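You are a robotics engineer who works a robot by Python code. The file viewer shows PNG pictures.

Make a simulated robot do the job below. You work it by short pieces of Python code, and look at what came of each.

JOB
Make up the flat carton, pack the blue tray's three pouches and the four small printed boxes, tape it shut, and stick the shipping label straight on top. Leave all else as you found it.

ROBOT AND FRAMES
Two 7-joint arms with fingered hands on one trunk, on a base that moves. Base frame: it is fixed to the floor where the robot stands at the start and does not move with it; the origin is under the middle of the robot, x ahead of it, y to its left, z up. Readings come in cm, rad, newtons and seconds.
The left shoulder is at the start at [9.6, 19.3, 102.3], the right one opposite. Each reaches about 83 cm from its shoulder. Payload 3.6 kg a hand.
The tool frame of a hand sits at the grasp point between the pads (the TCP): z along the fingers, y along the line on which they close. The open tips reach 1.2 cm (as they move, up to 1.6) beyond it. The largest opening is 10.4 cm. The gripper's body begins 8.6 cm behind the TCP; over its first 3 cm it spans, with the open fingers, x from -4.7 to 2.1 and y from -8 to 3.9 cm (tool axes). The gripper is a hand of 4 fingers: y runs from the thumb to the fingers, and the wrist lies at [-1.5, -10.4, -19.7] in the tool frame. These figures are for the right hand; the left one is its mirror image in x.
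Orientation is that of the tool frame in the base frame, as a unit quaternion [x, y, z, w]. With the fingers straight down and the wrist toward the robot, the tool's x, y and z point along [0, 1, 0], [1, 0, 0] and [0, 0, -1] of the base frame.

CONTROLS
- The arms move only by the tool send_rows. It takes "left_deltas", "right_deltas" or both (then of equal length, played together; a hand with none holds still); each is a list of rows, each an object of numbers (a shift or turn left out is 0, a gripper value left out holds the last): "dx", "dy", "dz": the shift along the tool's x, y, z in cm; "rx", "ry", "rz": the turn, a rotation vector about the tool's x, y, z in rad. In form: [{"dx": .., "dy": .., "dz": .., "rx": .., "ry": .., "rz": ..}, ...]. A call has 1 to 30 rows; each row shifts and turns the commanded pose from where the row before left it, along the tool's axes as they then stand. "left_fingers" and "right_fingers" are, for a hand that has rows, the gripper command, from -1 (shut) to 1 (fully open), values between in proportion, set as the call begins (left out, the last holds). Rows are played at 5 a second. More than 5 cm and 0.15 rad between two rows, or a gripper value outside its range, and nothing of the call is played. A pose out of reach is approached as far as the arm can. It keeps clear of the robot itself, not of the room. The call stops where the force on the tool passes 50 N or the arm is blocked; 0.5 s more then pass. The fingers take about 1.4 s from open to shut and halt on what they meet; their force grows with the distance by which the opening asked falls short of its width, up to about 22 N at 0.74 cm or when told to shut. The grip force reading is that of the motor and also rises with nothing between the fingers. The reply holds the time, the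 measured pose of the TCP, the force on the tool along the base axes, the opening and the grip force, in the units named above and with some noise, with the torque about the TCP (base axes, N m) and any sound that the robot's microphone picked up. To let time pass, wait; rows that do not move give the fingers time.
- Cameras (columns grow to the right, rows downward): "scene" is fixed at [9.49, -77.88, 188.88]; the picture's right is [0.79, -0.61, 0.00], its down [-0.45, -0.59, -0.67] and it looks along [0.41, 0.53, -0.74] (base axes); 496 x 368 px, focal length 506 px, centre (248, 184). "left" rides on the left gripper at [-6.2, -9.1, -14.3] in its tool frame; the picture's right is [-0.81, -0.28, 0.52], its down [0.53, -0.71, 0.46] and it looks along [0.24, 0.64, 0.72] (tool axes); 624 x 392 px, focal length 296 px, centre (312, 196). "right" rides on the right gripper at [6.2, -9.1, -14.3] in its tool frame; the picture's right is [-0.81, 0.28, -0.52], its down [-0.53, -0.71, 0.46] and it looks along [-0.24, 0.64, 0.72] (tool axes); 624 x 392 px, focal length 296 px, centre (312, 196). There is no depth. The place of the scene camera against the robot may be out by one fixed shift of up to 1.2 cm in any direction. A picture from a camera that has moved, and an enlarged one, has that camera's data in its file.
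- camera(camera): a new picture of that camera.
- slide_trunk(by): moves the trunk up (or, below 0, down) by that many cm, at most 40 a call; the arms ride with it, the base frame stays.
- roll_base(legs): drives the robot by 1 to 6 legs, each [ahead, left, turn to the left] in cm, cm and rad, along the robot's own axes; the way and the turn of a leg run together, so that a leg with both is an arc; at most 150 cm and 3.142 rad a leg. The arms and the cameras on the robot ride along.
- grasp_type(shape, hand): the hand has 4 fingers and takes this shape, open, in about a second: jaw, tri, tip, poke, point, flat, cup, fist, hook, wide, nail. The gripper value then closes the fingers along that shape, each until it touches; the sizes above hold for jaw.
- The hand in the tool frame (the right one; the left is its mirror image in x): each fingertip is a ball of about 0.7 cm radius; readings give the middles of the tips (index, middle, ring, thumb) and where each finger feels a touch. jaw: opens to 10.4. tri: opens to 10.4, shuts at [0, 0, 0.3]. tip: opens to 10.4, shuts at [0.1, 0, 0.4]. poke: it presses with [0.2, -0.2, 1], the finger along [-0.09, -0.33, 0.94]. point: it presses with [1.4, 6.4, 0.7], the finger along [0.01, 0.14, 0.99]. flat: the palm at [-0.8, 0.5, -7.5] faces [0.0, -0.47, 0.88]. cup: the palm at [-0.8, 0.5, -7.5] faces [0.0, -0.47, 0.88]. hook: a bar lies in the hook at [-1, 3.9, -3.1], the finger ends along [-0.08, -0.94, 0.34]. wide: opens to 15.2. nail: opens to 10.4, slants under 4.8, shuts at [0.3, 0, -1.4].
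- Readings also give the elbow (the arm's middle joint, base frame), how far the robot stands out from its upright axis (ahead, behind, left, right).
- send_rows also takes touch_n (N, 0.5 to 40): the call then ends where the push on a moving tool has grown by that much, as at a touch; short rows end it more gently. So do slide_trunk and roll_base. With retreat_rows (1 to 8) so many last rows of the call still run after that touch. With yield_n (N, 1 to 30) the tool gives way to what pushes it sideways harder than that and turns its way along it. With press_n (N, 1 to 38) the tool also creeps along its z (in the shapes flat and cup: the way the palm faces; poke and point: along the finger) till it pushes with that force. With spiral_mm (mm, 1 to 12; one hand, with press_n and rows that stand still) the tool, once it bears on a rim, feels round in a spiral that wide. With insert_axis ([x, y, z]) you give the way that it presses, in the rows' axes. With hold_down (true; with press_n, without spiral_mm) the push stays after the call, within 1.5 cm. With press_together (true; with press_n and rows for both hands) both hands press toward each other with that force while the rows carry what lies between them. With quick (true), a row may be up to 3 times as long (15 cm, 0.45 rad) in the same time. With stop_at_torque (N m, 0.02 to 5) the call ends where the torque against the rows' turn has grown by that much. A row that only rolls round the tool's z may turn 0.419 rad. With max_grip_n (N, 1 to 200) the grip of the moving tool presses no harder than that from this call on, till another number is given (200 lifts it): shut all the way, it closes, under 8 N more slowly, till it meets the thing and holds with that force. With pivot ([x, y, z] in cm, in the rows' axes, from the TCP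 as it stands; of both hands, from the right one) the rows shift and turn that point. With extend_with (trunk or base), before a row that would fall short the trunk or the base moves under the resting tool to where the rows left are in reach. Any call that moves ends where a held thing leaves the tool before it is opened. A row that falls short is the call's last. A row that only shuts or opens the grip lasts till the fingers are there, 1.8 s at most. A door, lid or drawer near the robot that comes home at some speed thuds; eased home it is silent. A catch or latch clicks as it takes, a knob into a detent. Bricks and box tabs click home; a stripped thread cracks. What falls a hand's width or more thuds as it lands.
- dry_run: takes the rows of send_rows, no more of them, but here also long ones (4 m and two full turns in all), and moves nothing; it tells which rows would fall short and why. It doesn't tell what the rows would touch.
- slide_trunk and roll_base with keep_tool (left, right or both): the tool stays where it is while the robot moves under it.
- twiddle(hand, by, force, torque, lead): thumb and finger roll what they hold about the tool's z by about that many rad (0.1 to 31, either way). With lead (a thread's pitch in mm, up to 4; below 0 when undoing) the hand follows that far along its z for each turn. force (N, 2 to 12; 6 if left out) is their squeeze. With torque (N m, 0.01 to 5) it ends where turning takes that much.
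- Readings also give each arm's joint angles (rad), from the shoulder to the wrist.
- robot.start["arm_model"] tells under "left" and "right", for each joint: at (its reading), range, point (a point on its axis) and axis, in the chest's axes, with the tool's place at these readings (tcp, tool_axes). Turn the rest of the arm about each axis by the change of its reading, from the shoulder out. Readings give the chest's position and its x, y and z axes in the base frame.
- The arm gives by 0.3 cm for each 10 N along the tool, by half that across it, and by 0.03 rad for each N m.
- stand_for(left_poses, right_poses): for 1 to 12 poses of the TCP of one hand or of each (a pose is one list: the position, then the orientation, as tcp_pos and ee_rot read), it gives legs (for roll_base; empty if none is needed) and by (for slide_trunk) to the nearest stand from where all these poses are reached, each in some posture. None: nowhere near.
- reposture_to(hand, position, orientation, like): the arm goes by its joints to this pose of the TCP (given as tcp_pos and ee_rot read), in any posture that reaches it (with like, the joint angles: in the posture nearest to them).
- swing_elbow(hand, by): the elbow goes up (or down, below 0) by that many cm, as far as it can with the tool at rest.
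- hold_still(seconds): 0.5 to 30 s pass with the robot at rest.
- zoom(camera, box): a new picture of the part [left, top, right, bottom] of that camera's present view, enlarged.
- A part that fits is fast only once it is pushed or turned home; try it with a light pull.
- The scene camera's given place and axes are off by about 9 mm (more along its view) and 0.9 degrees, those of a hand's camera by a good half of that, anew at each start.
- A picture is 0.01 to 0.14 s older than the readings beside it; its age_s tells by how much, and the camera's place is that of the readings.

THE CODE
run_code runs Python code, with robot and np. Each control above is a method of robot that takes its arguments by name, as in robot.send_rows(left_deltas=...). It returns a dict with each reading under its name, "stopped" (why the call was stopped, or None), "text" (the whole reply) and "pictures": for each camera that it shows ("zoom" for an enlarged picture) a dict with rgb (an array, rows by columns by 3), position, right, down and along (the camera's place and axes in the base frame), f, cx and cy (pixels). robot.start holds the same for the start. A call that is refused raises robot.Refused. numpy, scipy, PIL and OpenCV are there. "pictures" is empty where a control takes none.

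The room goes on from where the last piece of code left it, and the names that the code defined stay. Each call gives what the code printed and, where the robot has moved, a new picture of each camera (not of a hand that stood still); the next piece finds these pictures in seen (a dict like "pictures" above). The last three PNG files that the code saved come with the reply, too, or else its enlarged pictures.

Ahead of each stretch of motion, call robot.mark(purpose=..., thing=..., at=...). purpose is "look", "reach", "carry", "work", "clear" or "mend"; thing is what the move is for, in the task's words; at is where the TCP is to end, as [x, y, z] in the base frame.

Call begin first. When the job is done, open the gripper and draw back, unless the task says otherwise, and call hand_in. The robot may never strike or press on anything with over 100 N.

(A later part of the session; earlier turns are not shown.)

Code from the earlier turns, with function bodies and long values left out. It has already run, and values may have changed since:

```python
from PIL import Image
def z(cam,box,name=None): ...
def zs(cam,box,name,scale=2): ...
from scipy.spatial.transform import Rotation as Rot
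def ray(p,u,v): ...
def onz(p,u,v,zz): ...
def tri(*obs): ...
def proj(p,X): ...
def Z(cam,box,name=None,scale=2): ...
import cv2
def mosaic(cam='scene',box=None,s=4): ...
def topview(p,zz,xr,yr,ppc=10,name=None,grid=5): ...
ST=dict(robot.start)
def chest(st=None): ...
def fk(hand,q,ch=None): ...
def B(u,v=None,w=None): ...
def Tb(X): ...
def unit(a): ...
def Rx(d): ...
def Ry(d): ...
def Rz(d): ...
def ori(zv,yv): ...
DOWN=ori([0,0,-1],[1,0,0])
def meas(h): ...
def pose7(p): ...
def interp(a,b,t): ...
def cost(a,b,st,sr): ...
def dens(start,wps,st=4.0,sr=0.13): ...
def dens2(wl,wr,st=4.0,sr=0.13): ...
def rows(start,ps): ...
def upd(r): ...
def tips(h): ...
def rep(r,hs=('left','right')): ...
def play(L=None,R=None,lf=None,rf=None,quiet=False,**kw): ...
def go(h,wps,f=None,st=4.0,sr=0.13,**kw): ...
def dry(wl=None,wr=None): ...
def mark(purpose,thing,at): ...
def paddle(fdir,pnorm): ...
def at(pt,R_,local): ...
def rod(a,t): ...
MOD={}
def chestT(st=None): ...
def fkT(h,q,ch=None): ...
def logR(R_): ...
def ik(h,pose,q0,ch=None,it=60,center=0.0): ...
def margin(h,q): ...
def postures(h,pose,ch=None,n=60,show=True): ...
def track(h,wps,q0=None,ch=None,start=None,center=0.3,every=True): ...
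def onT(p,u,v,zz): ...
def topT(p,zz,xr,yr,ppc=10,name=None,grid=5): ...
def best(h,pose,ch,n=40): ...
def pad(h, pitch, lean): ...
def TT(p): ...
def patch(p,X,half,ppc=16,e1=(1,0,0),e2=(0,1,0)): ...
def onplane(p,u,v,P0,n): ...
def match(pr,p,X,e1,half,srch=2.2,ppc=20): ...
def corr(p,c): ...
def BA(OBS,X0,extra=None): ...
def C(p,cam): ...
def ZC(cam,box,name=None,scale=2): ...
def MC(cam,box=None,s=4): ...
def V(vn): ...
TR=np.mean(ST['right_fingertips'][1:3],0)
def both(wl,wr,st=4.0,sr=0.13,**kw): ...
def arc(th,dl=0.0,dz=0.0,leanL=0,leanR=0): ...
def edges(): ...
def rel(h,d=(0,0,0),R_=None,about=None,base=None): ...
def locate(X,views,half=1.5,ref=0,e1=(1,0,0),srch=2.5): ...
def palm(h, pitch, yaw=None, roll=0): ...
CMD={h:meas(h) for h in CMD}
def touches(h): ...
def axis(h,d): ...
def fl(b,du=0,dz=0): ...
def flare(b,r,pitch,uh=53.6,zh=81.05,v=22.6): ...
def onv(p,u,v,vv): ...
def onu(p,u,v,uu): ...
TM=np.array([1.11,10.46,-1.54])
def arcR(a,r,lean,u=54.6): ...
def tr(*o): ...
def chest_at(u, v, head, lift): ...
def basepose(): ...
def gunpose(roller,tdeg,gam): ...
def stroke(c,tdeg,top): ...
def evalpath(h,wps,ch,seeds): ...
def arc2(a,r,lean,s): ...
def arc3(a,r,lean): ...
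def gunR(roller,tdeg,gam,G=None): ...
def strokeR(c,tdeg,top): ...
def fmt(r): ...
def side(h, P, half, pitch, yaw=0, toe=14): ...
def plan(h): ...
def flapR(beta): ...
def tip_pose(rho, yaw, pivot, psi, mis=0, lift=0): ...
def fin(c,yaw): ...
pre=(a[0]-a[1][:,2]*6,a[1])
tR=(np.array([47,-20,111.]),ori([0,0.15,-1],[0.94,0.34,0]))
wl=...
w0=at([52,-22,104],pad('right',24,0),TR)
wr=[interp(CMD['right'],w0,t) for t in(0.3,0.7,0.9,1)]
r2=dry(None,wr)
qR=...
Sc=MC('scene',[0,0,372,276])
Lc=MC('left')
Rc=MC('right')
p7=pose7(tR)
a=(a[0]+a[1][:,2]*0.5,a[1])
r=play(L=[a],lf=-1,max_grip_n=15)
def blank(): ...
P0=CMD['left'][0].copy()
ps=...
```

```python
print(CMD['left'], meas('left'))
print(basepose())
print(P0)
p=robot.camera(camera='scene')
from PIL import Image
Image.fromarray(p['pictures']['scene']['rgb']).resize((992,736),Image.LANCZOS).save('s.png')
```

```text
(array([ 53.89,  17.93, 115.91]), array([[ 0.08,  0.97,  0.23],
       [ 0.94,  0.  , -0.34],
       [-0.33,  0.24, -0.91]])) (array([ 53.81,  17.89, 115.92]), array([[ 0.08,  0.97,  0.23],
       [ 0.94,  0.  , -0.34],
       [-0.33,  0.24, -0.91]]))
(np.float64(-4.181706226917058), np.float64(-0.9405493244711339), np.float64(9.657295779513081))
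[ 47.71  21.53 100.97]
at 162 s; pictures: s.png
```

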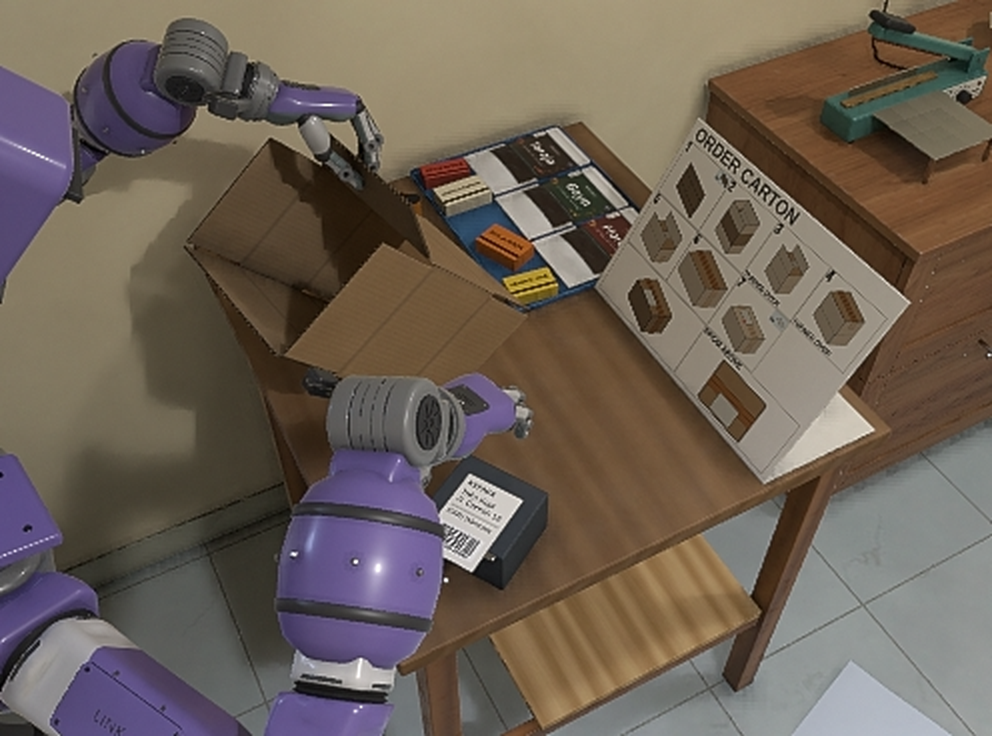

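```python
print(ST['stands out'] if 'stands out' in ST else [k for k in ST.keys()])
ch=chest_at(8.6,1.25,9.7,15)
def corners(rho,yaw,tcp):
    Q=Rz(yaw)@Ry(rho);rel0=P0-np.array([73.9,23.6,80.0]);piv=np.array(tcp)-Q@rel0
    return np.array([piv+Q@np.array([x,y,z]) for x in(0,-30.8) for y in(-13.95,11.95) for z in(0,18.4)])
c0=(58,12.5)
F=tip_pose(90,50,fin(c0,50),-20,12)
print('final',F[0]);print(corners(90,50,F[0]))
def hp(rho,yaw,tcp): return (np.array(tcp,float),tip_pose(rho,yaw,[0,0,0],-20)[1])
start=(CMD['left'][0]+13*np.array([np.cos(np.radians(9.7)),np.sin(np.radians(9.7)),0]),CMD['left'][1])
G=tip_pose(74,50,fin(c0,50),-20,-4,1.0)
print('G',G[0])
W=[hp(62,8,(65,20,116)),hp(74,28,(63,17.5,114.5)),G,tip_pose(82,50,fin(c0,50),-20,4),F]
for w,(r,y) in zip([start]+W,[(46,0),(58,8),(68,28),(72,50),(82,50),(90,50)]):
    cs=corners(r,y,w[0]);print(w[0],'zmin %.1f'%cs[:,2].min(),cs[[0,1,2,3]].round(0).tolist())
q=track('left',W,ST['left_joint angles'],ch,start)
```

```text
[64.6, 26.0, 45.3, 56.4]
final [ 66.38  20.82 106.19]
[[ 62.01  -2.87  80.  ]
 [ 73.83  11.22  80.  ]
 [ 42.17  13.78  80.  ]
 [ 53.99  27.87  80.  ]
 [ 62.01  -2.87 110.8 ]
 [ 73.83  11.22 110.8 ]
 [ 42.17  13.78 110.8 ]
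 [ 53.99  27.87 110.8 ]]
G [ 61.22  14.67 111.96]
[ 66.7   20.12 115.91] zmin 82.5 [[70.0, 8.0, 82.0], [83.0, 8.0, 95.0], [70.0, 34.0, 82.0], [83.0, 34.0, 95.0]]
[ 65.  20. 116.] zmin 82.7 [[63.0, 8.0, 83.0], [78.0, 10.0, 92.0], [59.0, 33.0, 83.0], [75.0, 36.0, 92.0]]
[ 63.   17.5 114.5] zmin 82.4 [[60.0, 2.0, 82.0], [75.0, 11.0, 89.0], [48.0, 25.0, 82.0], [63.0, 33.0, 89.0]]
[ 61.22  14.67 111.96] zmin 80.6 [[63.0, -2.0, 81.0], [74.0, 11.0, 86.0], [43.0, 15.0, 81.0], [54.0, 28.0, 86.0]]
[ 63.91  17.88 108.86] zmin 80.0 [[62.0, -3.0, 80.0], [74.0, 11.0, 83.0], [42.0, 14.0, 80.0], [54.0, 28.0, 83.0]]
[ 66.38  20.82 106.19] zmin 80.0 [[62.0, -3.0, 80.0], [74.0, 11.0, 80.0], [42.0, 14.0, 80.0], [54.0, 28.0, 80.0]]
   left [ 2.15  0.68 -1.11  1.63  1.36 -1.46  1.02] err 0.000 m 0.55 elbow [ 35.    43.11 120.15] wrist [ 54.15  26.71 134.37]
   left [ 2.31  0.62 -1.34  1.64  1.45 -1.56  1.5 ] err 0.000 m 0.45 elbow [ 35.57  41.54 123.86] wrist [ 54.07  21.99 134.51]
   left [ 2.38  0.56 -1.47  1.76  1.46 -1.63  2.05] err 0.000 m 0.38 elbow [ 36.36  39.86 125.57] wrist [ 52.17  16.57 132.32]
   left [ 2.29  0.6  -1.48  1.7   1.38 -1.57  1.95] err 0.000 m 0.41 elbow [ 36.2   41.05 123.14] wrist [ 54.85  19.77 129.22]
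   left [ 2.21  0.63 -1.47  1.61  1.32 -1.51  1.84] err 0.000 m 0.47 elbow [ 36.19  41.67 120.9 ] wrist [ 57.33  22.72 126.56]
at 162 s; pictures: none, as the robot has not moved
```

```python
mark('carry','carton',G[0])
r=upd(robot.roll_base(legs=[[13,0,0]]));rep(r)
for h in('left','right'):CMD[h]=meas(h)
print(basepose())
r=go('left',[W[0],W[1],(G[0]+[0,0,1.5],G[1])],st=3,sr=0.1)
```

```text
t 164.4 stopped: None
  left p [ 66.47  19.89 115.89] err [12.59  1.97 -0.02] 0.3deg F [-0.39 -0.07 -1.2 ] M [-0.01 -0.01  0.03] gap 0.02 grip 15.1 
      q [ 1.86  0.69 -0.83  1.77  1.12 -1.33  0.83] elbow [ 34.21  43.66 113.96]
  right p [ 59.64 -18.03 111.05] err [12.64  1.97  0.05] 0.2deg F [-0.13  0.79  0.1 ] M [0.01 0.   0.01] gap 9.68 grip 0.1 
      q [ 1.83  1.36 -0.85  2.08  1.51 -1.36  0.59] elbow [ 32.4  -44.3  116.76]
  > left_touch: [[-0.64, 0.28, 0.43], [1.1, -0.02, 0.45], [2.72, -0.21, 0.06], [-0.03, -0.23, 0.36]]
(np.float64(8.800233877502649), np.float64(1.3971698899041256), np.float64(9.714591559026164))
t 168.5 stopped: None
  left p [ 61.43  14.81 113.4 ] err [ 0.21  0.14 -0.06] 0.3deg F [ 0.51 -0.62 -1.5 ] M [ 0.07 -0.09  0.01] gap 0.02 grip 15.0 
      q [ 2.23  0.52 -1.24  1.72  1.34 -1.79  2.  ] elbow [ 37.74  38.93 122.48]
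  > left_touch: [[-0.59, 0.21, 0.37], [1.11, 0.1, 0.5], [2.71, -0.22, 0.21], [-0.02, -0.31, 0.22]]
  > left joints allow a turn about the tool's z of: [3.316, -1.571]
at 169 s; pictures: scene, right, left
```

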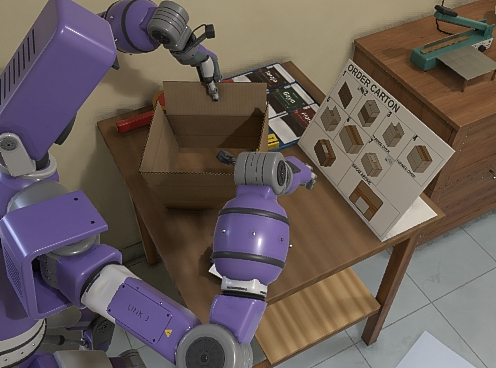

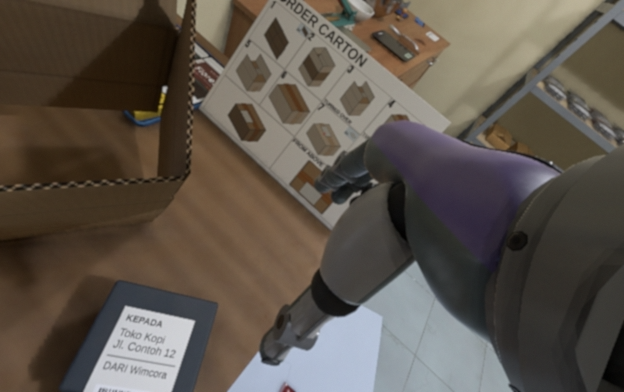

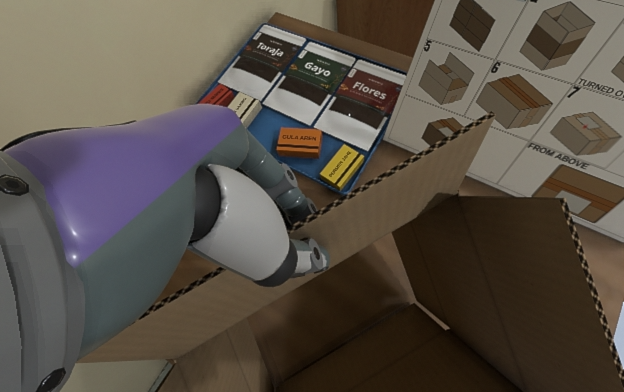

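```python
ps=MC('scene',[100,40,330,250]); pr=C(robot.camera(camera='right')['pictures']['right'],'right')
def draw(p,segs,name,col=(0,255,0),scale=1):
    im=np.ascontiguousarray(p['rgb']).copy()
    if scale!=1: im=cv2.resize(im,None,fx=scale,fy=scale,interpolation=cv2.INTER_CUBIC)
    for a,b in segs:
        ts=np.linspace(0,1,12);P=[np.array(a)*(1-t)+np.array(b)*t for t in ts]
        P=[x for x in P if (x-p['position'])@p['along']>1]
        U=[np.array(proj(p,x)[:2])*scale for x in P]
        for u0,u1 in zip(U[:-1],U[1:]): cv2.line(im,tuple(int(round(x)) for x in u0),tuple(int(round(x)) for x in u1),col,1,cv2.LINE_AA)
    Image.fromarray(im).save(name)
def boxsegs(cs): return [(cs[i],cs[j]) for i in range(8) for j in range(i+1,8) if bin(i^j).count('1')==1]
cs=corners(72,50,meas('left')[0])
draw(ps,boxsegs(cs),'a.png');draw(pr,boxsegs(cs),'b.png',scale=2)
print(ps['rgb'].shape)
```

```text
(1472, 1984, 3)
at 174 s; pictures: a.png, b.png
```

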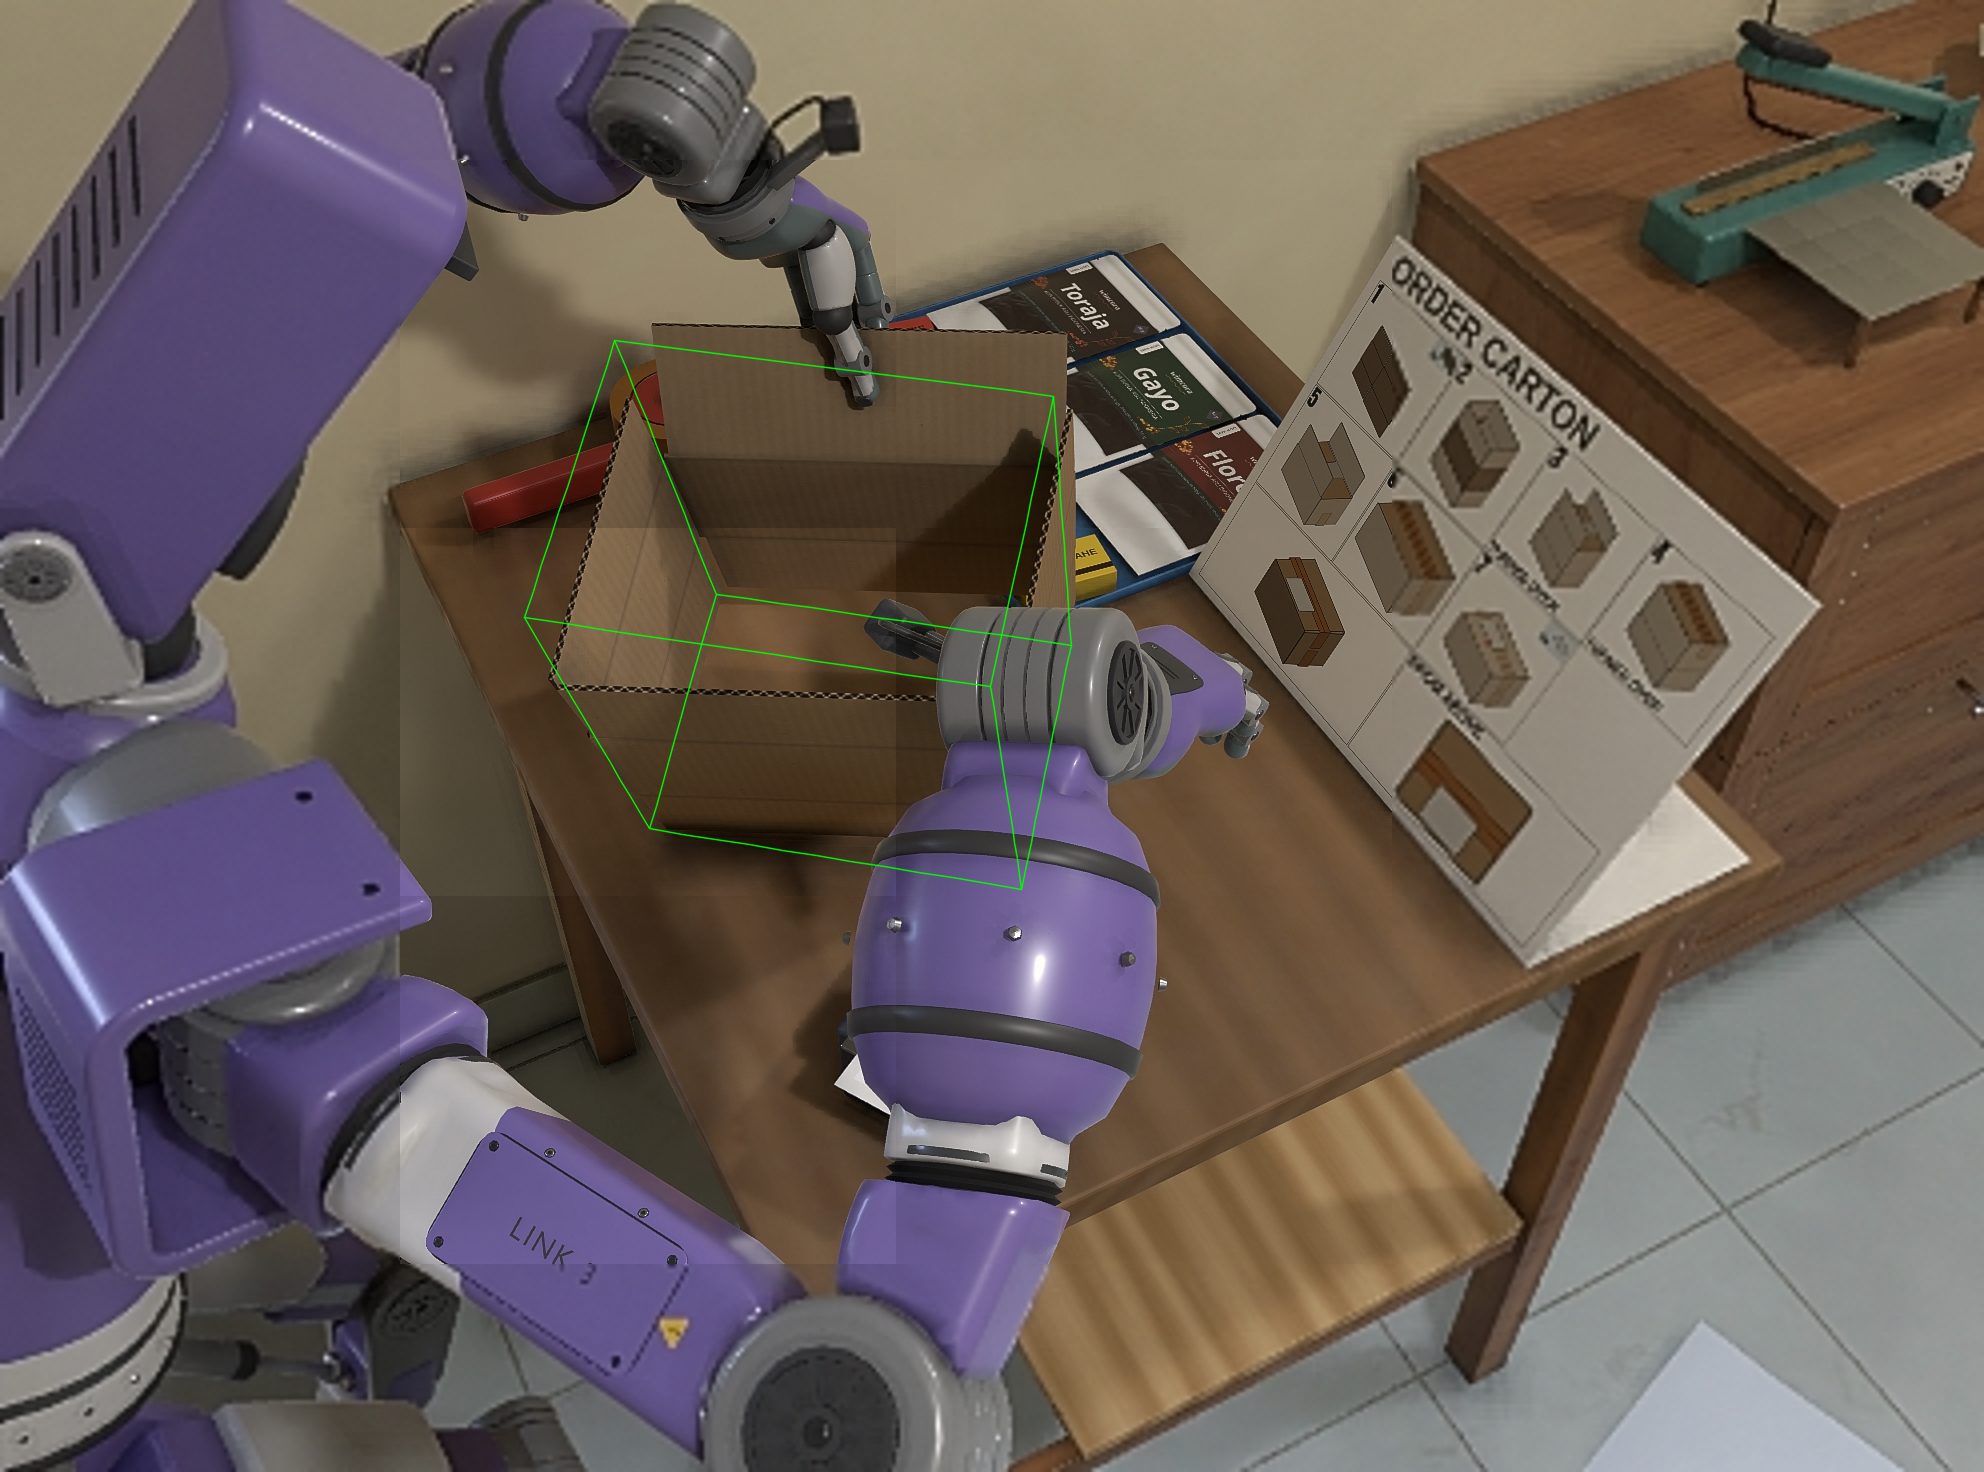

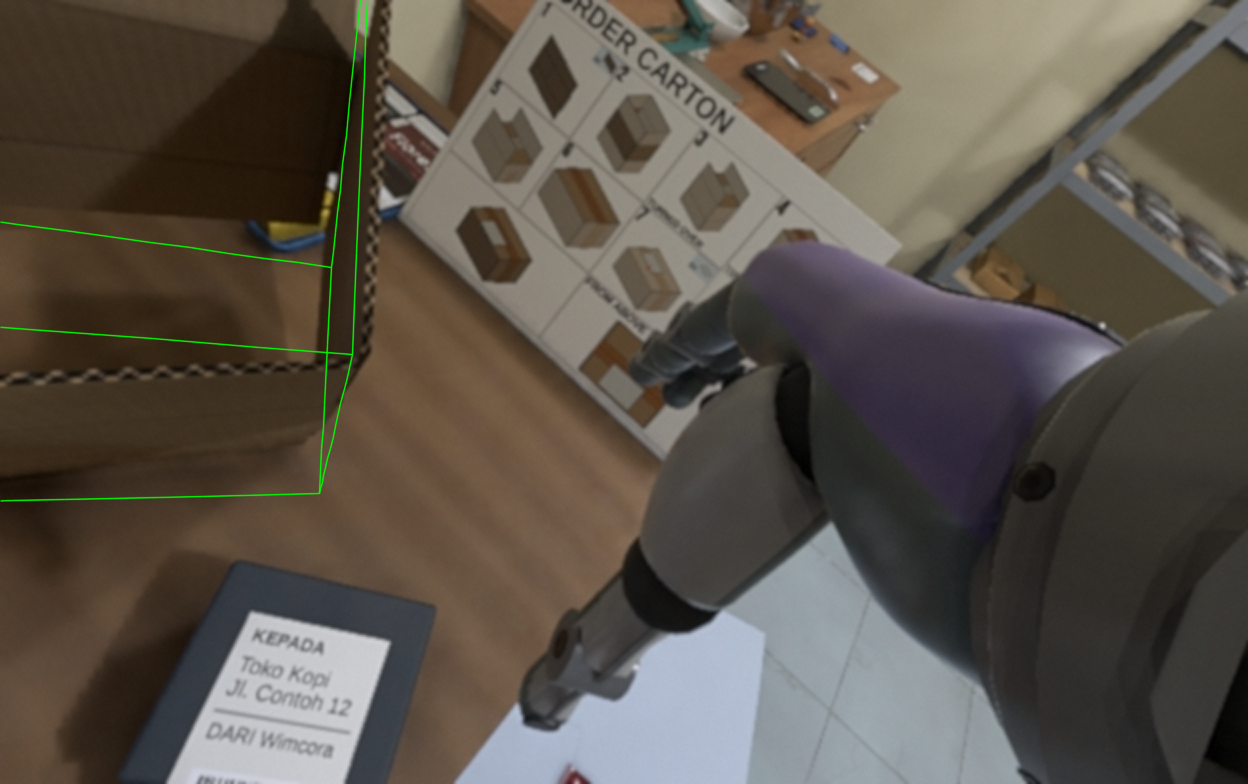

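```python
from scipy.optimize import least_squares
def tube(x,sx,sy,zz):
    # x: centre(3), rotvec(3), shear deg ; local: X across (far +), Y along (left +), Z up from the middle of the walls
    Q=Rz(50)@Rot.from_rotvec(x[3:6]).as_matrix();sh=np.radians(x[6])
    return x[:3]+Q@np.array([sx*9.05*np.cos(sh),sy*12.8+sx*9.05*np.sin(sh),zz])
obs=[(ps,(552,682),(-1,1,15.4)),(ps,(665,822),(-1,1,-15.4)),(ps,(632,402),(1,1,15.05)),(ps,(1070,408),(1,-1,15.05)),(ps,(667,456),(1,1,6.35)),(ps,(706,535),(1,1,-6.35)),(ps,(728,588),(1,1,-15.4)),(pr,(179,177.5),(-1,-1,15.4)),(pr,(157,215),(-1,-1,-15.4)),(pr,(161,112),(1,-1,-15.4))]
def res(x): return np.concatenate([(np.array(proj(p,tube(x,*l))[:2])-uv)/(p['f']/1000) for p,uv,l in obs])
s=least_squares(res,[58,12,99,0,-0.3,0,0],loss='soft_l1',f_scale=3);print(s.x[:3],np.degrees(s.x[3:6]),s.x[6]);print(res(s.x).round(0))
for l in[(-1,1,-15.4),(-1,-1,-15.4),(1,1,-15.4),(1,-1,-15.4)]:print(l,tube(s.x,*l))
Qc=Rz(50)@Rot.from_rotvec(s.x[3:6]).as_matrix();print('pinch in carton',Qc.T@(meas('left')[0]-s.x[:3]))
blank()
```

```text
[57.64 11.7  96.46] [  0.39 -25.53   7.85] -7.1009350886222835
[ 3.  1.  3. -1.  0. -2. -2.  0. -2.  2. -2.  1. -1. -2.  0. -0. -2.  0.  2.  0.]
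(-1, 1, -15.4) [45.44 17.67 78.37]
(-1, -1, -15.4) [67.07  3.99 78.97]
(1, 1, -15.4) [55.85 30.27 86.15]
(1, -1, -15.4) [77.48 16.59 86.75]
pinch in carton [11.47 -1.93 13.26]
at 174 s; pictures: x.png
```

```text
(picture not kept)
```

```python
tc=meas('left')[0]
def res2(x):
    Q=Rz(50)@Rot.from_rotvec(x[3:6]).as_matrix();l=Q.T@(tc-x[:3])
    return np.concatenate([res(x),[10*(np.hypot(l[0]-9.05,l[2]-6.35)-5.2),3*(l[1]+1.9)]])
s=least_squares(res2,[58,12,99,0,-0.3,0,0]);print(s.x[:3],np.degrees(s.x[3:6]),s.x[6]);print(res2(s.x).round(0))
for l in[(-1,1,-15.4),(-1,-1,-15.4),(1,1,-15.4),(1,-1,-15.4)]:print(l,tube(s.x,*l))
Qc=Rz(50)@Rot.from_rotvec(s.x[3:6]).as_matrix();print('pinch in carton',Qc.T@(meas('left')[0]-s.x[:3]))
cs=np.array([tube(s.x,a,b,c) for c in(-15.4,15.4) for b in(-1,1) for a in(-1,1)])
draw(ps,boxsegs(cs),'a.png');im=Image.open('a.png').crop((400,200,1300,950));im.save('a.png')
pl=C(robot.camera(camera='left')['pictures']['left'],'left');draw(pl,boxsegs(cs),'b.png',scale=2)
r=robot.hold_still(seconds=0.5);print(r['left_force'])
```

```text
[57.11 11.   97.5 ] [  0.32 -25.54   8.15] -8.001211979044726
[-1.  1.  0. -0. -2. -4. -2. -3. -4.  1. -4.  0. -3. -2.  2. -0. -3.  4.  6. -4. 10. -0.]
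(-1, 1, -15.4) [44.81 16.97 79.38]
(-1, -1, -15.4) [66.5   3.39 80.04]
(1, 1, -15.4) [55.36 29.45 87.15]
(1, -1, -15.4) [77.05 15.87 87.82]
pinch in carton [11.81 -2.04 11.94]
[0.2, 0.0, -1.2]
at 177 s; pictures: scene, a.png, b.png
```

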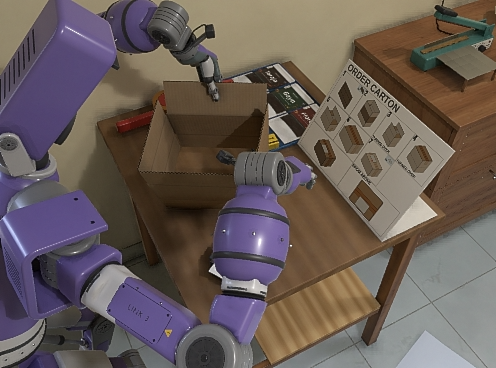

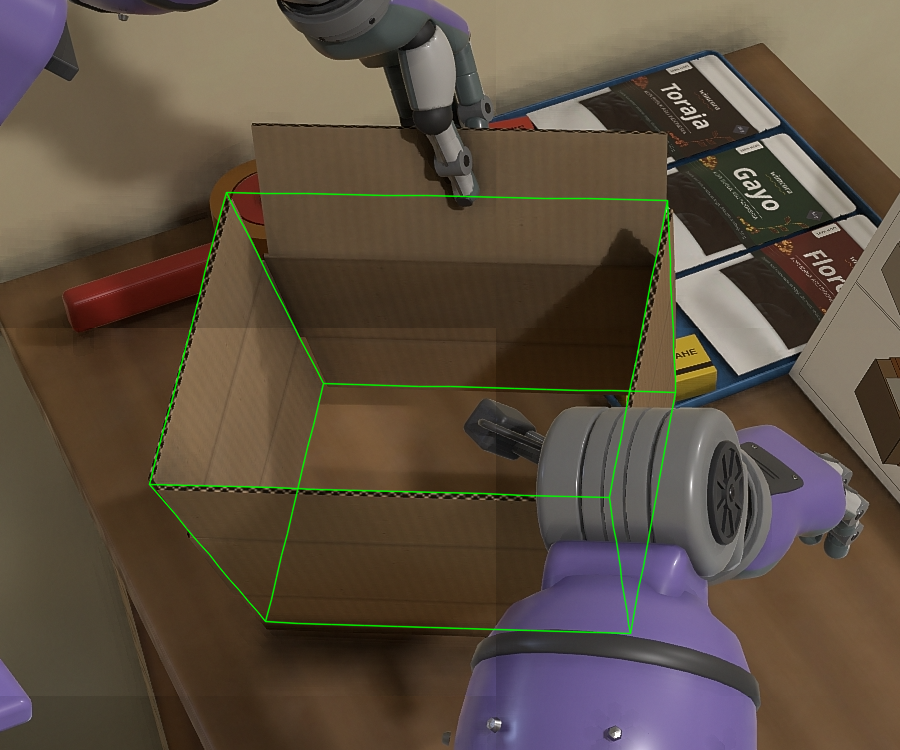

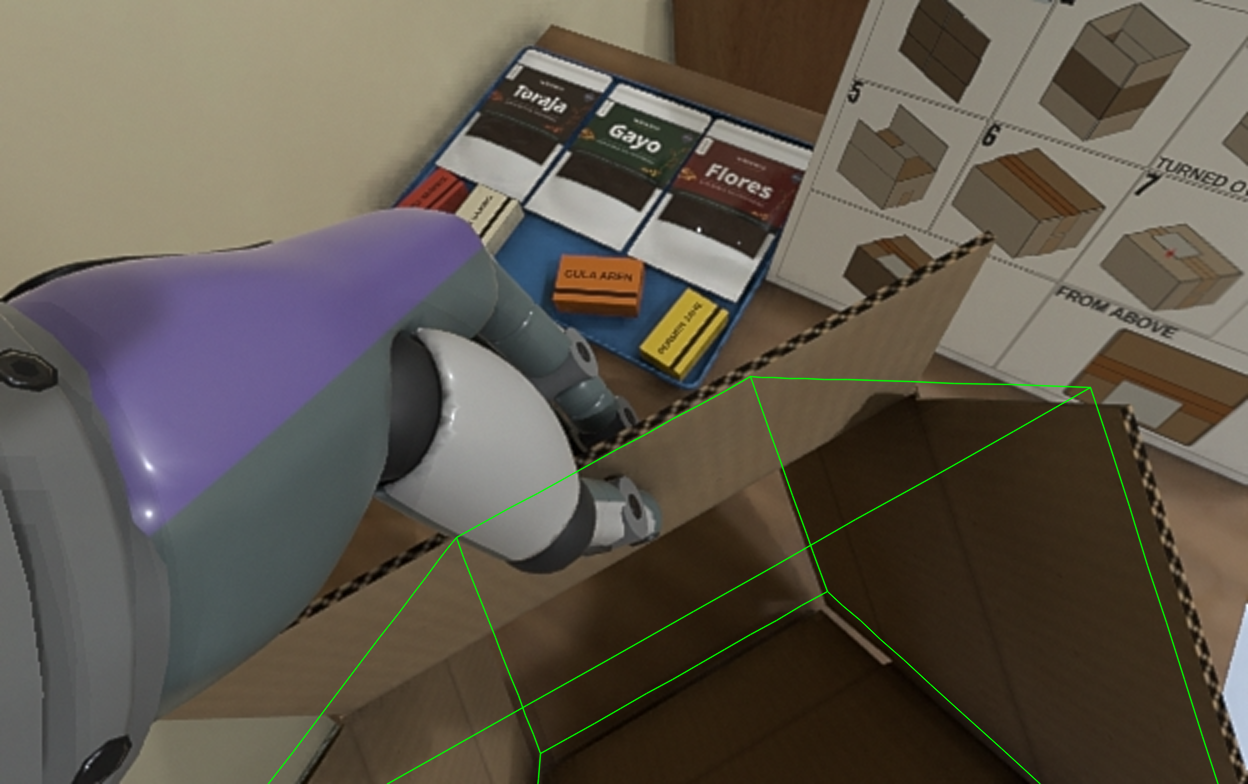

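```python
W=[hp(89,44,(62.1,14.4,112.8)),hp(89,44,(62.8,15.2,111.2)),hp(87,44,(64.9,17.8,109.3)),hp(84,44,(66.8,20.2,107.3))]
q=track('left',W);r=dry(W)
if 'fall short' not in r['text']:
    mark('carry','carton',W[-1][0])
    r=go('left',W,st=1.6,sr=0.08)
```

```text
left [ 2.32  0.54 -1.41  1.55  1.61 -1.6   1.82] err 0.000 m 0.36 elbow [ 36.77  39.53 124.64] wrist [ 56.15  19.99 133.62]
   left [ 2.29  0.56 -1.43  1.55  1.59 -1.57  1.8 ] err 0.000 m 0.44 elbow [ 36.7   39.92 123.89] wrist [ 56.85  20.79 132.02]
   left [ 2.25  0.58 -1.44  1.5   1.53 -1.53  1.72] err 0.000 m 0.48 elbow [ 36.63  40.43 122.69] wrist [ 58.42  22.88 130.09]
   left [ 2.21  0.59 -1.44  1.46  1.45 -1.49  1.65] err 0.000 m 0.52 elbow [ 36.57  40.85 121.38] wrist [ 59.54  24.53 128.01]
every row is in reach
left fingertips at the last pose, as now bent (base frame): [[70.1, 8.6, 107.0], [69.0, 9.7, 106.4], [67.8, 11.1, 106.3], [68.6, 8.3, 107.4]]
t 182.3 stopped: None
  left p [ 66.88  20.24 107.31] err [0.08 0.04 0.01] 0.2deg F [ 0.25 -0.26 -0.4 ] M [-0.02 -0.06  0.01] gap 0.02 grip 15.1 
      q [ 2.1   0.57 -1.27  1.45  1.35 -1.59  1.62] elbow [ 37.4   40.44 118.81]
  > left_touch: [[-0.74, 0.23, 0.41], [1.02, 0.03, 0.4], [2.79, -0.2, -0.01], [-0.04, -0.22, 0.16]]
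  > left joints allow a turn about the tool's z of: [2.443, -1.047]
at 183 s; pictures: scene, left
```

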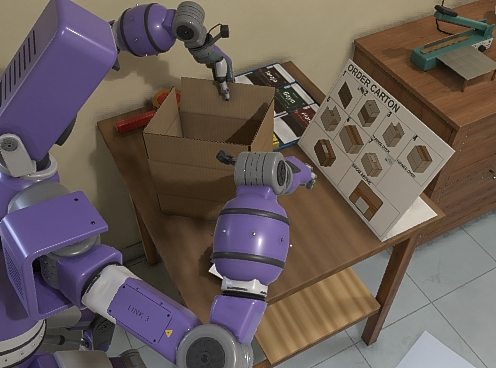

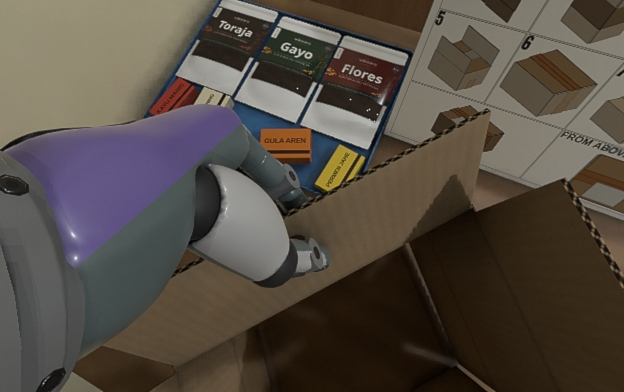

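```python
ps=MC('scene',[100,40,330,250]); pr=C(robot.camera(camera='right')['pictures']['right'],'right')
x=np.array([58,12.5,95.4,0,0,0.03,-7])
cs=np.array([tube(x,a,b,c) for c in(-15.4,15.4) for b in(-1,1) for a in(-1,1)])
draw(ps,boxsegs(cs),'a.png');im=Image.open('a.png').crop((400,200,1300,950));im.save('a.png')
draw(pr,boxsegs(cs),'b.png',scale=2)
```

```text
at 187 s; pictures: a.png, b.png
```

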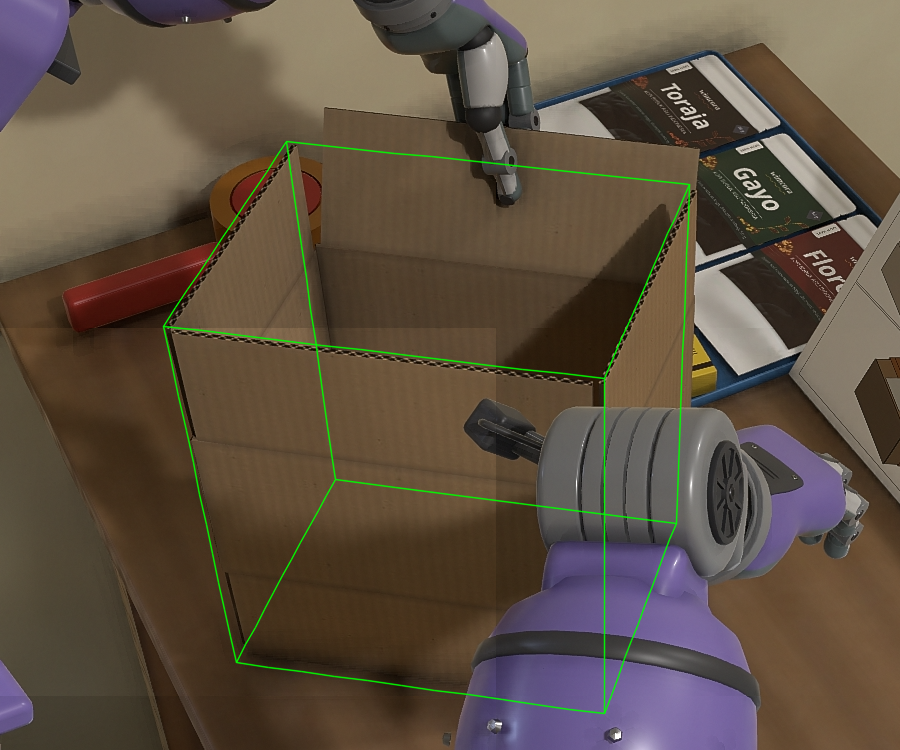

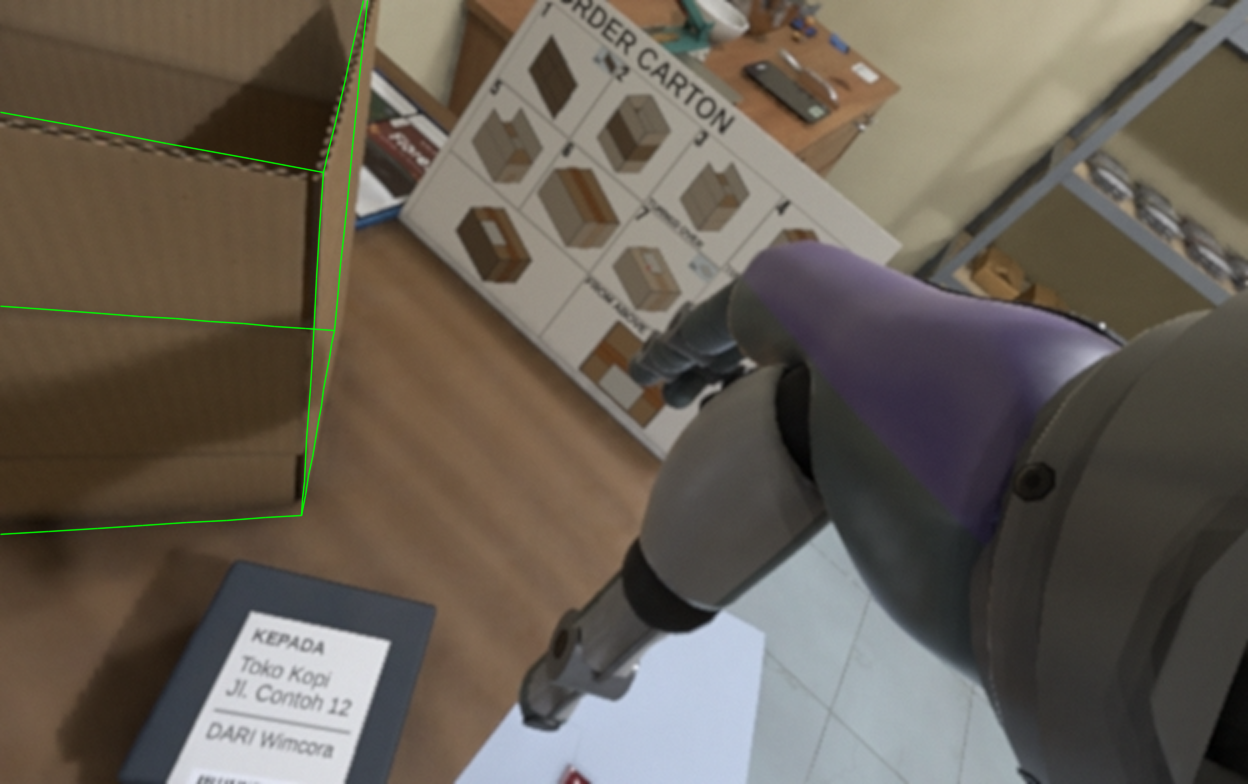

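```python
def dirv(a): return np.array([np.cos(np.radians(a)),np.sin(np.radians(a)),0])
ZU=np.array([0,0,1.])
BALL={'right':np.array([[0.6,0.7,0.4],[-1.1,0.7,0.4],[-2.7,0.8,0],[0,-0.8,0.3]])}
BALL['left']=BALL['right']*[-1,1,1]
def lean(outdeg,lam): return Rot.from_rotvec(np.cross(ZU,dirv(outdeg))*np.radians(lam)).as_matrix()
def foldpose(h,H,outdeg,th,r,R_,gap=0.0,along=0.0,balls=None,rad=0.81):
    # H hinge middle, outdeg outward normal of the wall, th fold angle from upright (inward +)
    n=dirv(outdeg);t=np.radians(th);d=np.cos(t)*ZU-np.sin(t)*n;m=np.cos(t)*n+np.sin(t)*ZU;e=np.cross(ZU,n)
    b=(BALL[h] if balls is None else balls)@R_.T;c=b.mean(0)
    return (np.array(H)+d*(r-c@d)+m*(rad+gap-(b@m).min())+e*(along-c@e),R_)
cc=np.array([58.3,12.4,0]);YA=141.7
HL=cc+12.8*dirv(YA)+[0,0,101.4];HR=cc-12.8*dirv(YA)+[0,0,101.4]
def sp(th,gap=0,yl=25,yr=45):
    lam=np.interp(th,[0,60,130],[25,22,12]);r=np.interp(th,[0,90,130],[6.6,6.0,6.0]);o=np.interp(th,[0,70],[135.5,138])
    return foldpose('left',HL,o,th,r,lean(o,lam-8)@Rz(yl)@DOWN,gap),foldpose('right',HR,o+180,th,r,lean(o+180,lam)@Rz(yr)@DOWN,gap)
for yl,yr in[(25,45),(10,30)]:
    P=[sp(0,2,yl,yr)]+[sp(t,0,yl,yr) for t in(0,45,90,130)]
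    l1=(CMD['left'][0]+7*(np.cos(np.radians(25))*ZU+np.sin(np.radians(25))*dirv(50)),CMD['left'][1])
    l2=(P[0][0][0]+[0,0,7]+2*dirv(YA),P[0][0][1])
    print(yl,yr,[p[0][0].round(1).tolist() for p in P],[p[1][0].round(1).tolist() for p in P])
    track('left',[l1,l2]+[p[0] for p in P]);track('right',[p[1] for p in P])
    for p in P: print('cams',np.linalg.norm((p[0][0]+p[0][1]@[-6.2,-9.1,-14.3])-(p[1][0]+p[1][1]@[6.2,-9.1,-14.3])).round(1),end=' ')
    print()
print(MOD['left']['rng'],MOD['right']['rng'])
```

```text
25 45 [[45.2, 22.5, 108.4], [46.6, 21.1, 108.4], [50.6, 17.3, 107.4], [52.7, 15.5, 102.7], [52.5, 15.7, 99.2]] [[70.6, 1.8, 108.6], [69.2, 3.2, 108.6], [65.1, 7.0, 107.4], [63.2, 8.7, 103.0], [63.1, 8.7, 99.6]]
   left [ 2.3   0.52 -1.37  1.23  1.49 -1.6   1.49] err 0.000 m 0.41 elbow [ 37.37  39.01 123.9 ] wrist [ 61.44  26.8  134.35]
   left [ 2.41  1.13 -1.13  2.51  1.5  -1.72  1.71] err 0.015 m 0.00 elbow [ 22.04  50.66 123.21] wrist [ 29.9   24.62 133.11]
   left [ 2.2   1.07 -1.21  2.51  1.29 -1.68  1.74] err 0.110 m 0.00 elbow [ 24.89  50.09 120.08] wrist [ 33.9   23.62 127.55]
   left [ 2.22  1.01 -1.27  2.51  1.23 -1.68  1.81] err 0.069 m 0.00 elbow [ 26.68  49.17 120.59] wrist [ 34.3   21.97 126.9 ]
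   left [ 2.3   0.82 -1.46  2.43  1.12 -1.66  1.93] err 0.002 m 0.00 elbow [ 31.36  45.8  122.53] wrist [ 36.98  17.52 125.15]
   left [ 2.25  0.68 -1.59  2.33  1.03 -1.66  1.95] err 0.000 m 0.12 elbow [ 34.67  43.02 121.59] wrist [ 40.18  14.6  121.25]
   left [ 2.22  0.63 -1.67  2.29  1.01 -1.66  1.94] err 0.000 m 0.22 elbow [ 35.89  41.85 120.73] wrist [ 41.38  13.52 118.46]
   right [ 1.94  0.61 -1.01  1.23  1.7  -1.34  0.11] err 0.000 m 0.53 elbow [ 47.96 -27.52 114.94] wrist [ 70.13 -12.44 125.87]
   right [ 1.93  0.61 -1.01  1.31  1.68 -1.32  0.18] err 0.000 m 0.68 elbow [ 47.87 -27.7  114.6 ] wrist [ 68.71 -11.04 125.87]
   right [ 1.91  0.61 -1.06  1.53  1.59 -1.27  0.37] err 0.000 m 0.71 elbow [ 47.85 -27.64 114.11] wrist [ 64.34  -6.58 125.2 ]
   right [ 1.87  0.62 -1.14  1.67  1.45 -1.2   0.48] err 0.000 m 0.77 elbow [ 47.67 -27.71 112.72] wrist [ 61.26  -3.71 121.54]
   right [ 1.84  0.62 -1.2   1.73  1.32 -1.17  0.51] err 0.000 m 0.79 elbow [ 47.52 -27.71 111.81] wrist [ 59.85  -2.44 118.72]
cams 35.0 cams 31.1 cams 19.1 cams 11.4 cams 8.9 
10 30 [[45.0, 22.4, 108.4], [46.5, 21.0, 108.4], [50.4, 17.3, 107.4], [52.5, 15.5, 102.7], [52.1, 15.8, 99.0]] [[70.6, 2.0, 108.6], [69.2, 3.4, 108.6], [65.2, 7.2, 107.4], [63.3, 8.9, 103.1], [63.2, 8.9, 99.7]]
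   left [ 2.3   0.52 -1.37  1.23  1.49 -1.6   1.49] err 0.000 m 0.41 elbow [ 37.37  39.01 123.9 ] wrist [ 61.44  26.8  134.35]
   left [ 2.25  1.23 -0.99  2.51  1.5  -1.56  1.38] err 0.028 m 0.00 elbow [ 19.65  51.78 120.72] wrist [ 29.64  27.36 132.64]
   left [ 1.98  1.17 -1.    2.51  1.29 -1.5   1.38] err 0.123 m 0.00 elbow [ 21.95  51.39 117.17] wrist [ 33.65  26.79 126.97]
   left [ 2.    1.09 -1.04  2.51  1.22 -1.54  1.45] err 0.088 m 0.00 elbow [ 24.35  50.51 117.13] wrist [ 34.24  24.96 126.47]
   left [ 2.12  0.91 -1.29  2.47  1.05 -1.56  1.6 ] err 0.030 m 0.00 elbow [ 29.49  47.72 118.8 ] wrist [ 36.39  20.19 124.52]
   left [ 2.11  0.79 -1.46  2.38  0.95 -1.55  1.63] err 0.000 m 0.08 elbow [ 32.7   45.34 118.31] wrist [ 39.53  17.33 120.83]
   left [ 2.09  0.75 -1.55  2.34  0.92 -1.56  1.62] err 0.000 m 0.17 elbow [ 33.71  44.48 117.49] wrist [ 40.6   16.37 118.11]
   right [ 2.    0.62 -1.11  1.32  1.59 -1.34  0.44] err 0.000 m 0.52 elbow [ 47.88 -27.86 116.36] wrist [ 68.37 -10.41 127.06]
   right [ 2.    0.63 -1.12  1.39  1.57 -1.33  0.52] err 0.000 m 0.68 elbow [ 47.86 -27.92 116.25] wrist [ 66.95  -9.01 127.06]
   right [ 2.    0.61 -1.17  1.58  1.49 -1.3   0.71] err 0.000 m 0.70 elbow [ 48.04 -27.46 116.13] wrist [ 62.61  -4.57 126.25]
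   right [ 1.96  0.6  -1.25  1.71  1.34 -1.25  0.83] err 0.000 m 0.73 elbow [ 48.08 -27.18 114.81] wrist [ 59.5   -1.68 122.4 ]
   right [ 1.93  0.6  -1.31  1.77  1.2  -1.24  0.88] err 0.000 m 0.74 elbow [ 48.07 -26.96 113.75] wrist [ 58.02  -0.35 119.32]
cams 36.3 cams 32.4 cams 20.8 cams 13.6 cams 11.4 
[[-1.15  2.97]
 [-0.4   2.57]
 [-2.57  2.57]
 [ 0.03  2.51]
 [-2.86  2.86]
 [-2.01  2.01]
 [-3.    3.  ]] [[-1.15  2.97]
 [-0.4   2.57]
 [-2.57  2.57]
 [ 0.03  2.51]
 [-2.86  2.86]
 [-2.01  2.01]
 [-3.    3.  ]]
at 187 s; pictures: none, as the robot has not moved
```

```python
FING={'right':np.array([[0.6,0.7,0.4],[-1.1,0.7,0.4],[-2.7,0.8,0],[0,-0.8,0.3],[0.7,1.5,-0.7],[0.85,2.3,-1.9],[0,-1.5,-0.8],[0,-2.2,-1.9],[-2.8,1.6,-1.1],[-2.9,2.4,-2.3]])}
FING['left']=FING['right']*[-1,1,1]
def foldpose(h,H,outdeg,th,r,R_,gap=0.0,along=0.0,rad=0.81):
    n=dirv(outdeg);t=np.radians(th);d=np.cos(t)*ZU-np.sin(t)*n;m=np.cos(t)*n+np.sin(t)*ZU;e=np.cross(ZU,n)
    b=FING[h]@R_.T;c=b[:4].mean(0);ok=(b-c)@d+r<9.4;ok[:4]=True
    return (np.array(H)+d*(r-c@d)+m*(rad+gap-(b[ok]@m).min())+e*(along-c@e),R_)
HT=cc+9.05*dirv(YA-90)-1.1*dirv(YA)*0.5+[0,0,101.75];HB=cc-9.05*dirv(YA-90)+1.1*dirv(YA)*0.5+[0,0,101.75]
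def shortp(h,th,yaw,gap=0,l0=20,l1=10):
    lam=np.interp(th,[0,130],[l0,l1]);r=np.interp(th,[0,90,130],[6.6,6.0,6.0]);o=np.interp(th,[0,70],[135.5,138])+(0 if h=='left' else 180)
    return foldpose(h,HL if h=='left' else HR,o,th,r,lean(o,lam)@Rz(yaw)@DOWN,gap)
def longp(h,th,yaw,gap=0,l0=22,l1=10,al=0):
    lam=np.interp(th,[-30 if h=='left' else 0,90],[l0,l1]);r=np.interp(th,[0,90],[6.4,6.4]);o=YA-90+(0 if h=='left' else 180)
    return foldpose(h,HT if h=='left' else HB,o,th,r,lean(o,lam)@Rz(yaw)@DOWN,gap,al if h=='left' else -al)
qL=ST['left_joint angles'];qR=ST['right_joint angles']
def ev(h,wps,ch):
    r=evalpath(h,wps,ch,[qL if h=='left' else qR]);return -1 if r is None else r[0]
for stand in[(8.8,1.4,9.7),(4,1,10),(5,1,20),(3,4,10),(5,4,15),(4,7,12)]:
    ch=chest_at(*stand,15);print(stand)
    print('  SL',{y:round(ev('left',[shortp('left',0,y,2,15),shortp('left',60,y,0,15),shortp('left',130,y,0,15)],ch),2) for y in(0,20,40)})
    print('  SR',{y:round(ev('right',[shortp('right',0,y,2),shortp('right',60,y),shortp('right',130,y)],ch),2) for y in(20,45)})
    print('  LL',{y:round(ev('left',[longp('left',-30,y,2),longp('left',30,y),longp('left',90,y)],ch),2) for y in(-50,-35,-15)})
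    print('  LR',{y:round(ev('right',[longp('right',0,y,2),longp('right',45,y),longp('right',90,y)],ch),2) for y in(-20,0,20)})
```

```text
(8.8, 1.4, 9.7)
  SL {0: -1, 20: -1, 40: -1}
  SR {20: 0.6, 45: 0.65}
  LL {-50: 0.46, -35: 0.58, -15: 0.63}
  LR {-20: 0.0, 0: -1, 20: -1}
(4, 1, 10)
  SL {0: 0.03, 20: 0.03, 40: 0.1}
  SR {20: 0.61, 45: 0.62}
  LL {-50: -1, -35: 0.43, -15: 0.62}
  LR {-20: 0.12, 0: 0.02, 20: -1}
(5, 1, 20)
  SL {0: 0.12, 20: 0.12, 40: 0.19}
  SR {20: 0.59, 45: 0.64}
  LL {-50: -1, -35: -1, -15: 0.31}
  LR {-20: -1, 0: -1, 20: -1}
(3, 4, 10)
  SL {0: 0.05, 20: 0.06, 40: 0.15}
  SR {20: 0.6, 45: 0.6}
  LL {-50: -1, -35: 0.37, -15: 0.63}
  LR {-20: 0.09, 0: 0.0, 20: -1}
(5, 4, 15)
  SL {0: 0.04, 20: 0.06, 40: 0.14}
  SR {20: 0.59, 45: 0.62}
  LL {-50: -1, -35: 0.44, -15: 0.64}
  LR {-20: -1, 0: -1, 20: -1}
(4, 7, 12)
  SL {0: 0.03, 20: 0.06, 40: 0.16}
  SR {20: 0.59, 45: 0.58}
  LL {-50: -1, -35: 0.56, -15: 0.66}
  LR {-20: -1, 0: -1, 20: -1}
at 187 s; pictures: none, as the robot has not moved
```

```python
ch=chest_at(2.4,0.3,9.7,15)
print('SL',ev('left',[shortp('left',0,35,2,15),shortp('left',60,35,0,15),shortp('left',130,35,0,15)],ch))
print('SR',ev('right',[shortp('right',0,40,2),shortp('right',60,40),shortp('right',130,40)],ch))
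print('LL',[ev('left',[longp('left',-30,y,2,30,al=a),longp('left',30,y,0,30,al=a),longp('left',90,y,0,30,al=a)],ch) for y in(-25,-15) for a in(0,3)])
print('LR',[ev('right',[longp('right',0,y,2,al=a),longp('right',45,y,al=a),longp('right',90,y,al=a)],ch) for y in(-20,-5) for a in(0,3)])
up=np.cos(np.radians(25))*ZU+np.sin(np.radians(25))*dirv(50)
p0=CMD['left'];l1=(p0[0]+8.0*up,p0[1])
mark('clear','carton',l1[0])
r=go('left',[(p0[0]+0.05*up,p0[1])],f=-0.3,quiet=True)
r=go('left',[l1],f=-0.3,st=2.5)
mark('reach','short flaps of the carton',shortp('left',0,35,2,15)[0])
r=upd(robot.roll_base(legs=[[-6.5,0,0]]));rep(r)
for h in('left','right'):CMD[h]=meas(h)
print(basepose())
```

```text
SL 0.13418463531157387
SR 0.6288644096118539
LL [-1, 0.28771172122806027, -1, 0.4878031156336825]
LR [0.18382446790424867, 0.16396630858819528, 0.10571760793047336, 0.07887548151897006]
t 191.1 stopped: None
  left p [ 68.97  22.77 114.84] err [-0.   -0.02  0.29] 0.6deg F [-0.3  -0.05  0.  ] M [-0.01 -0.   -0.01] gap 3.67 grip 0.0 
      q [ 2.24  0.48 -1.22  1.17  1.38 -1.7   1.44] elbow [ 38.48  37.97 122.74]
  > left joints allow a turn about the tool's z of: [2.094, -0.698]
t 192.7 stopped: None
  left p [ 62.35  21.51 114.75] err [-6.63 -1.28  0.2 ] 0.4deg F [-0.92 -0.56  0.  ] M [0.01 0.   0.02] gap 3.67 grip 0.1 
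      q [ 2.23  0.48 -1.22  1.18  1.38 -1.69  1.45] elbow [ 31.83  37.06 122.82]
  right p [ 52.95 -18.98 111.1 ] err [-6.7  -0.95  0.05] 0.2deg F [ 0.25 -0.87 -0.3 ] M [ 0.01 -0.06 -0.04] gap 9.68 grip 0.1 
      q [ 1.83  1.35 -0.85  2.08  1.51 -1.36  0.59] elbow [ 25.95 -45.68 116.36]
(np.float64(1.916812223292435), np.float64(0.7197436353568625), np.float64(9.198929543408422))
at 193 s; pictures: scene, right, left
```

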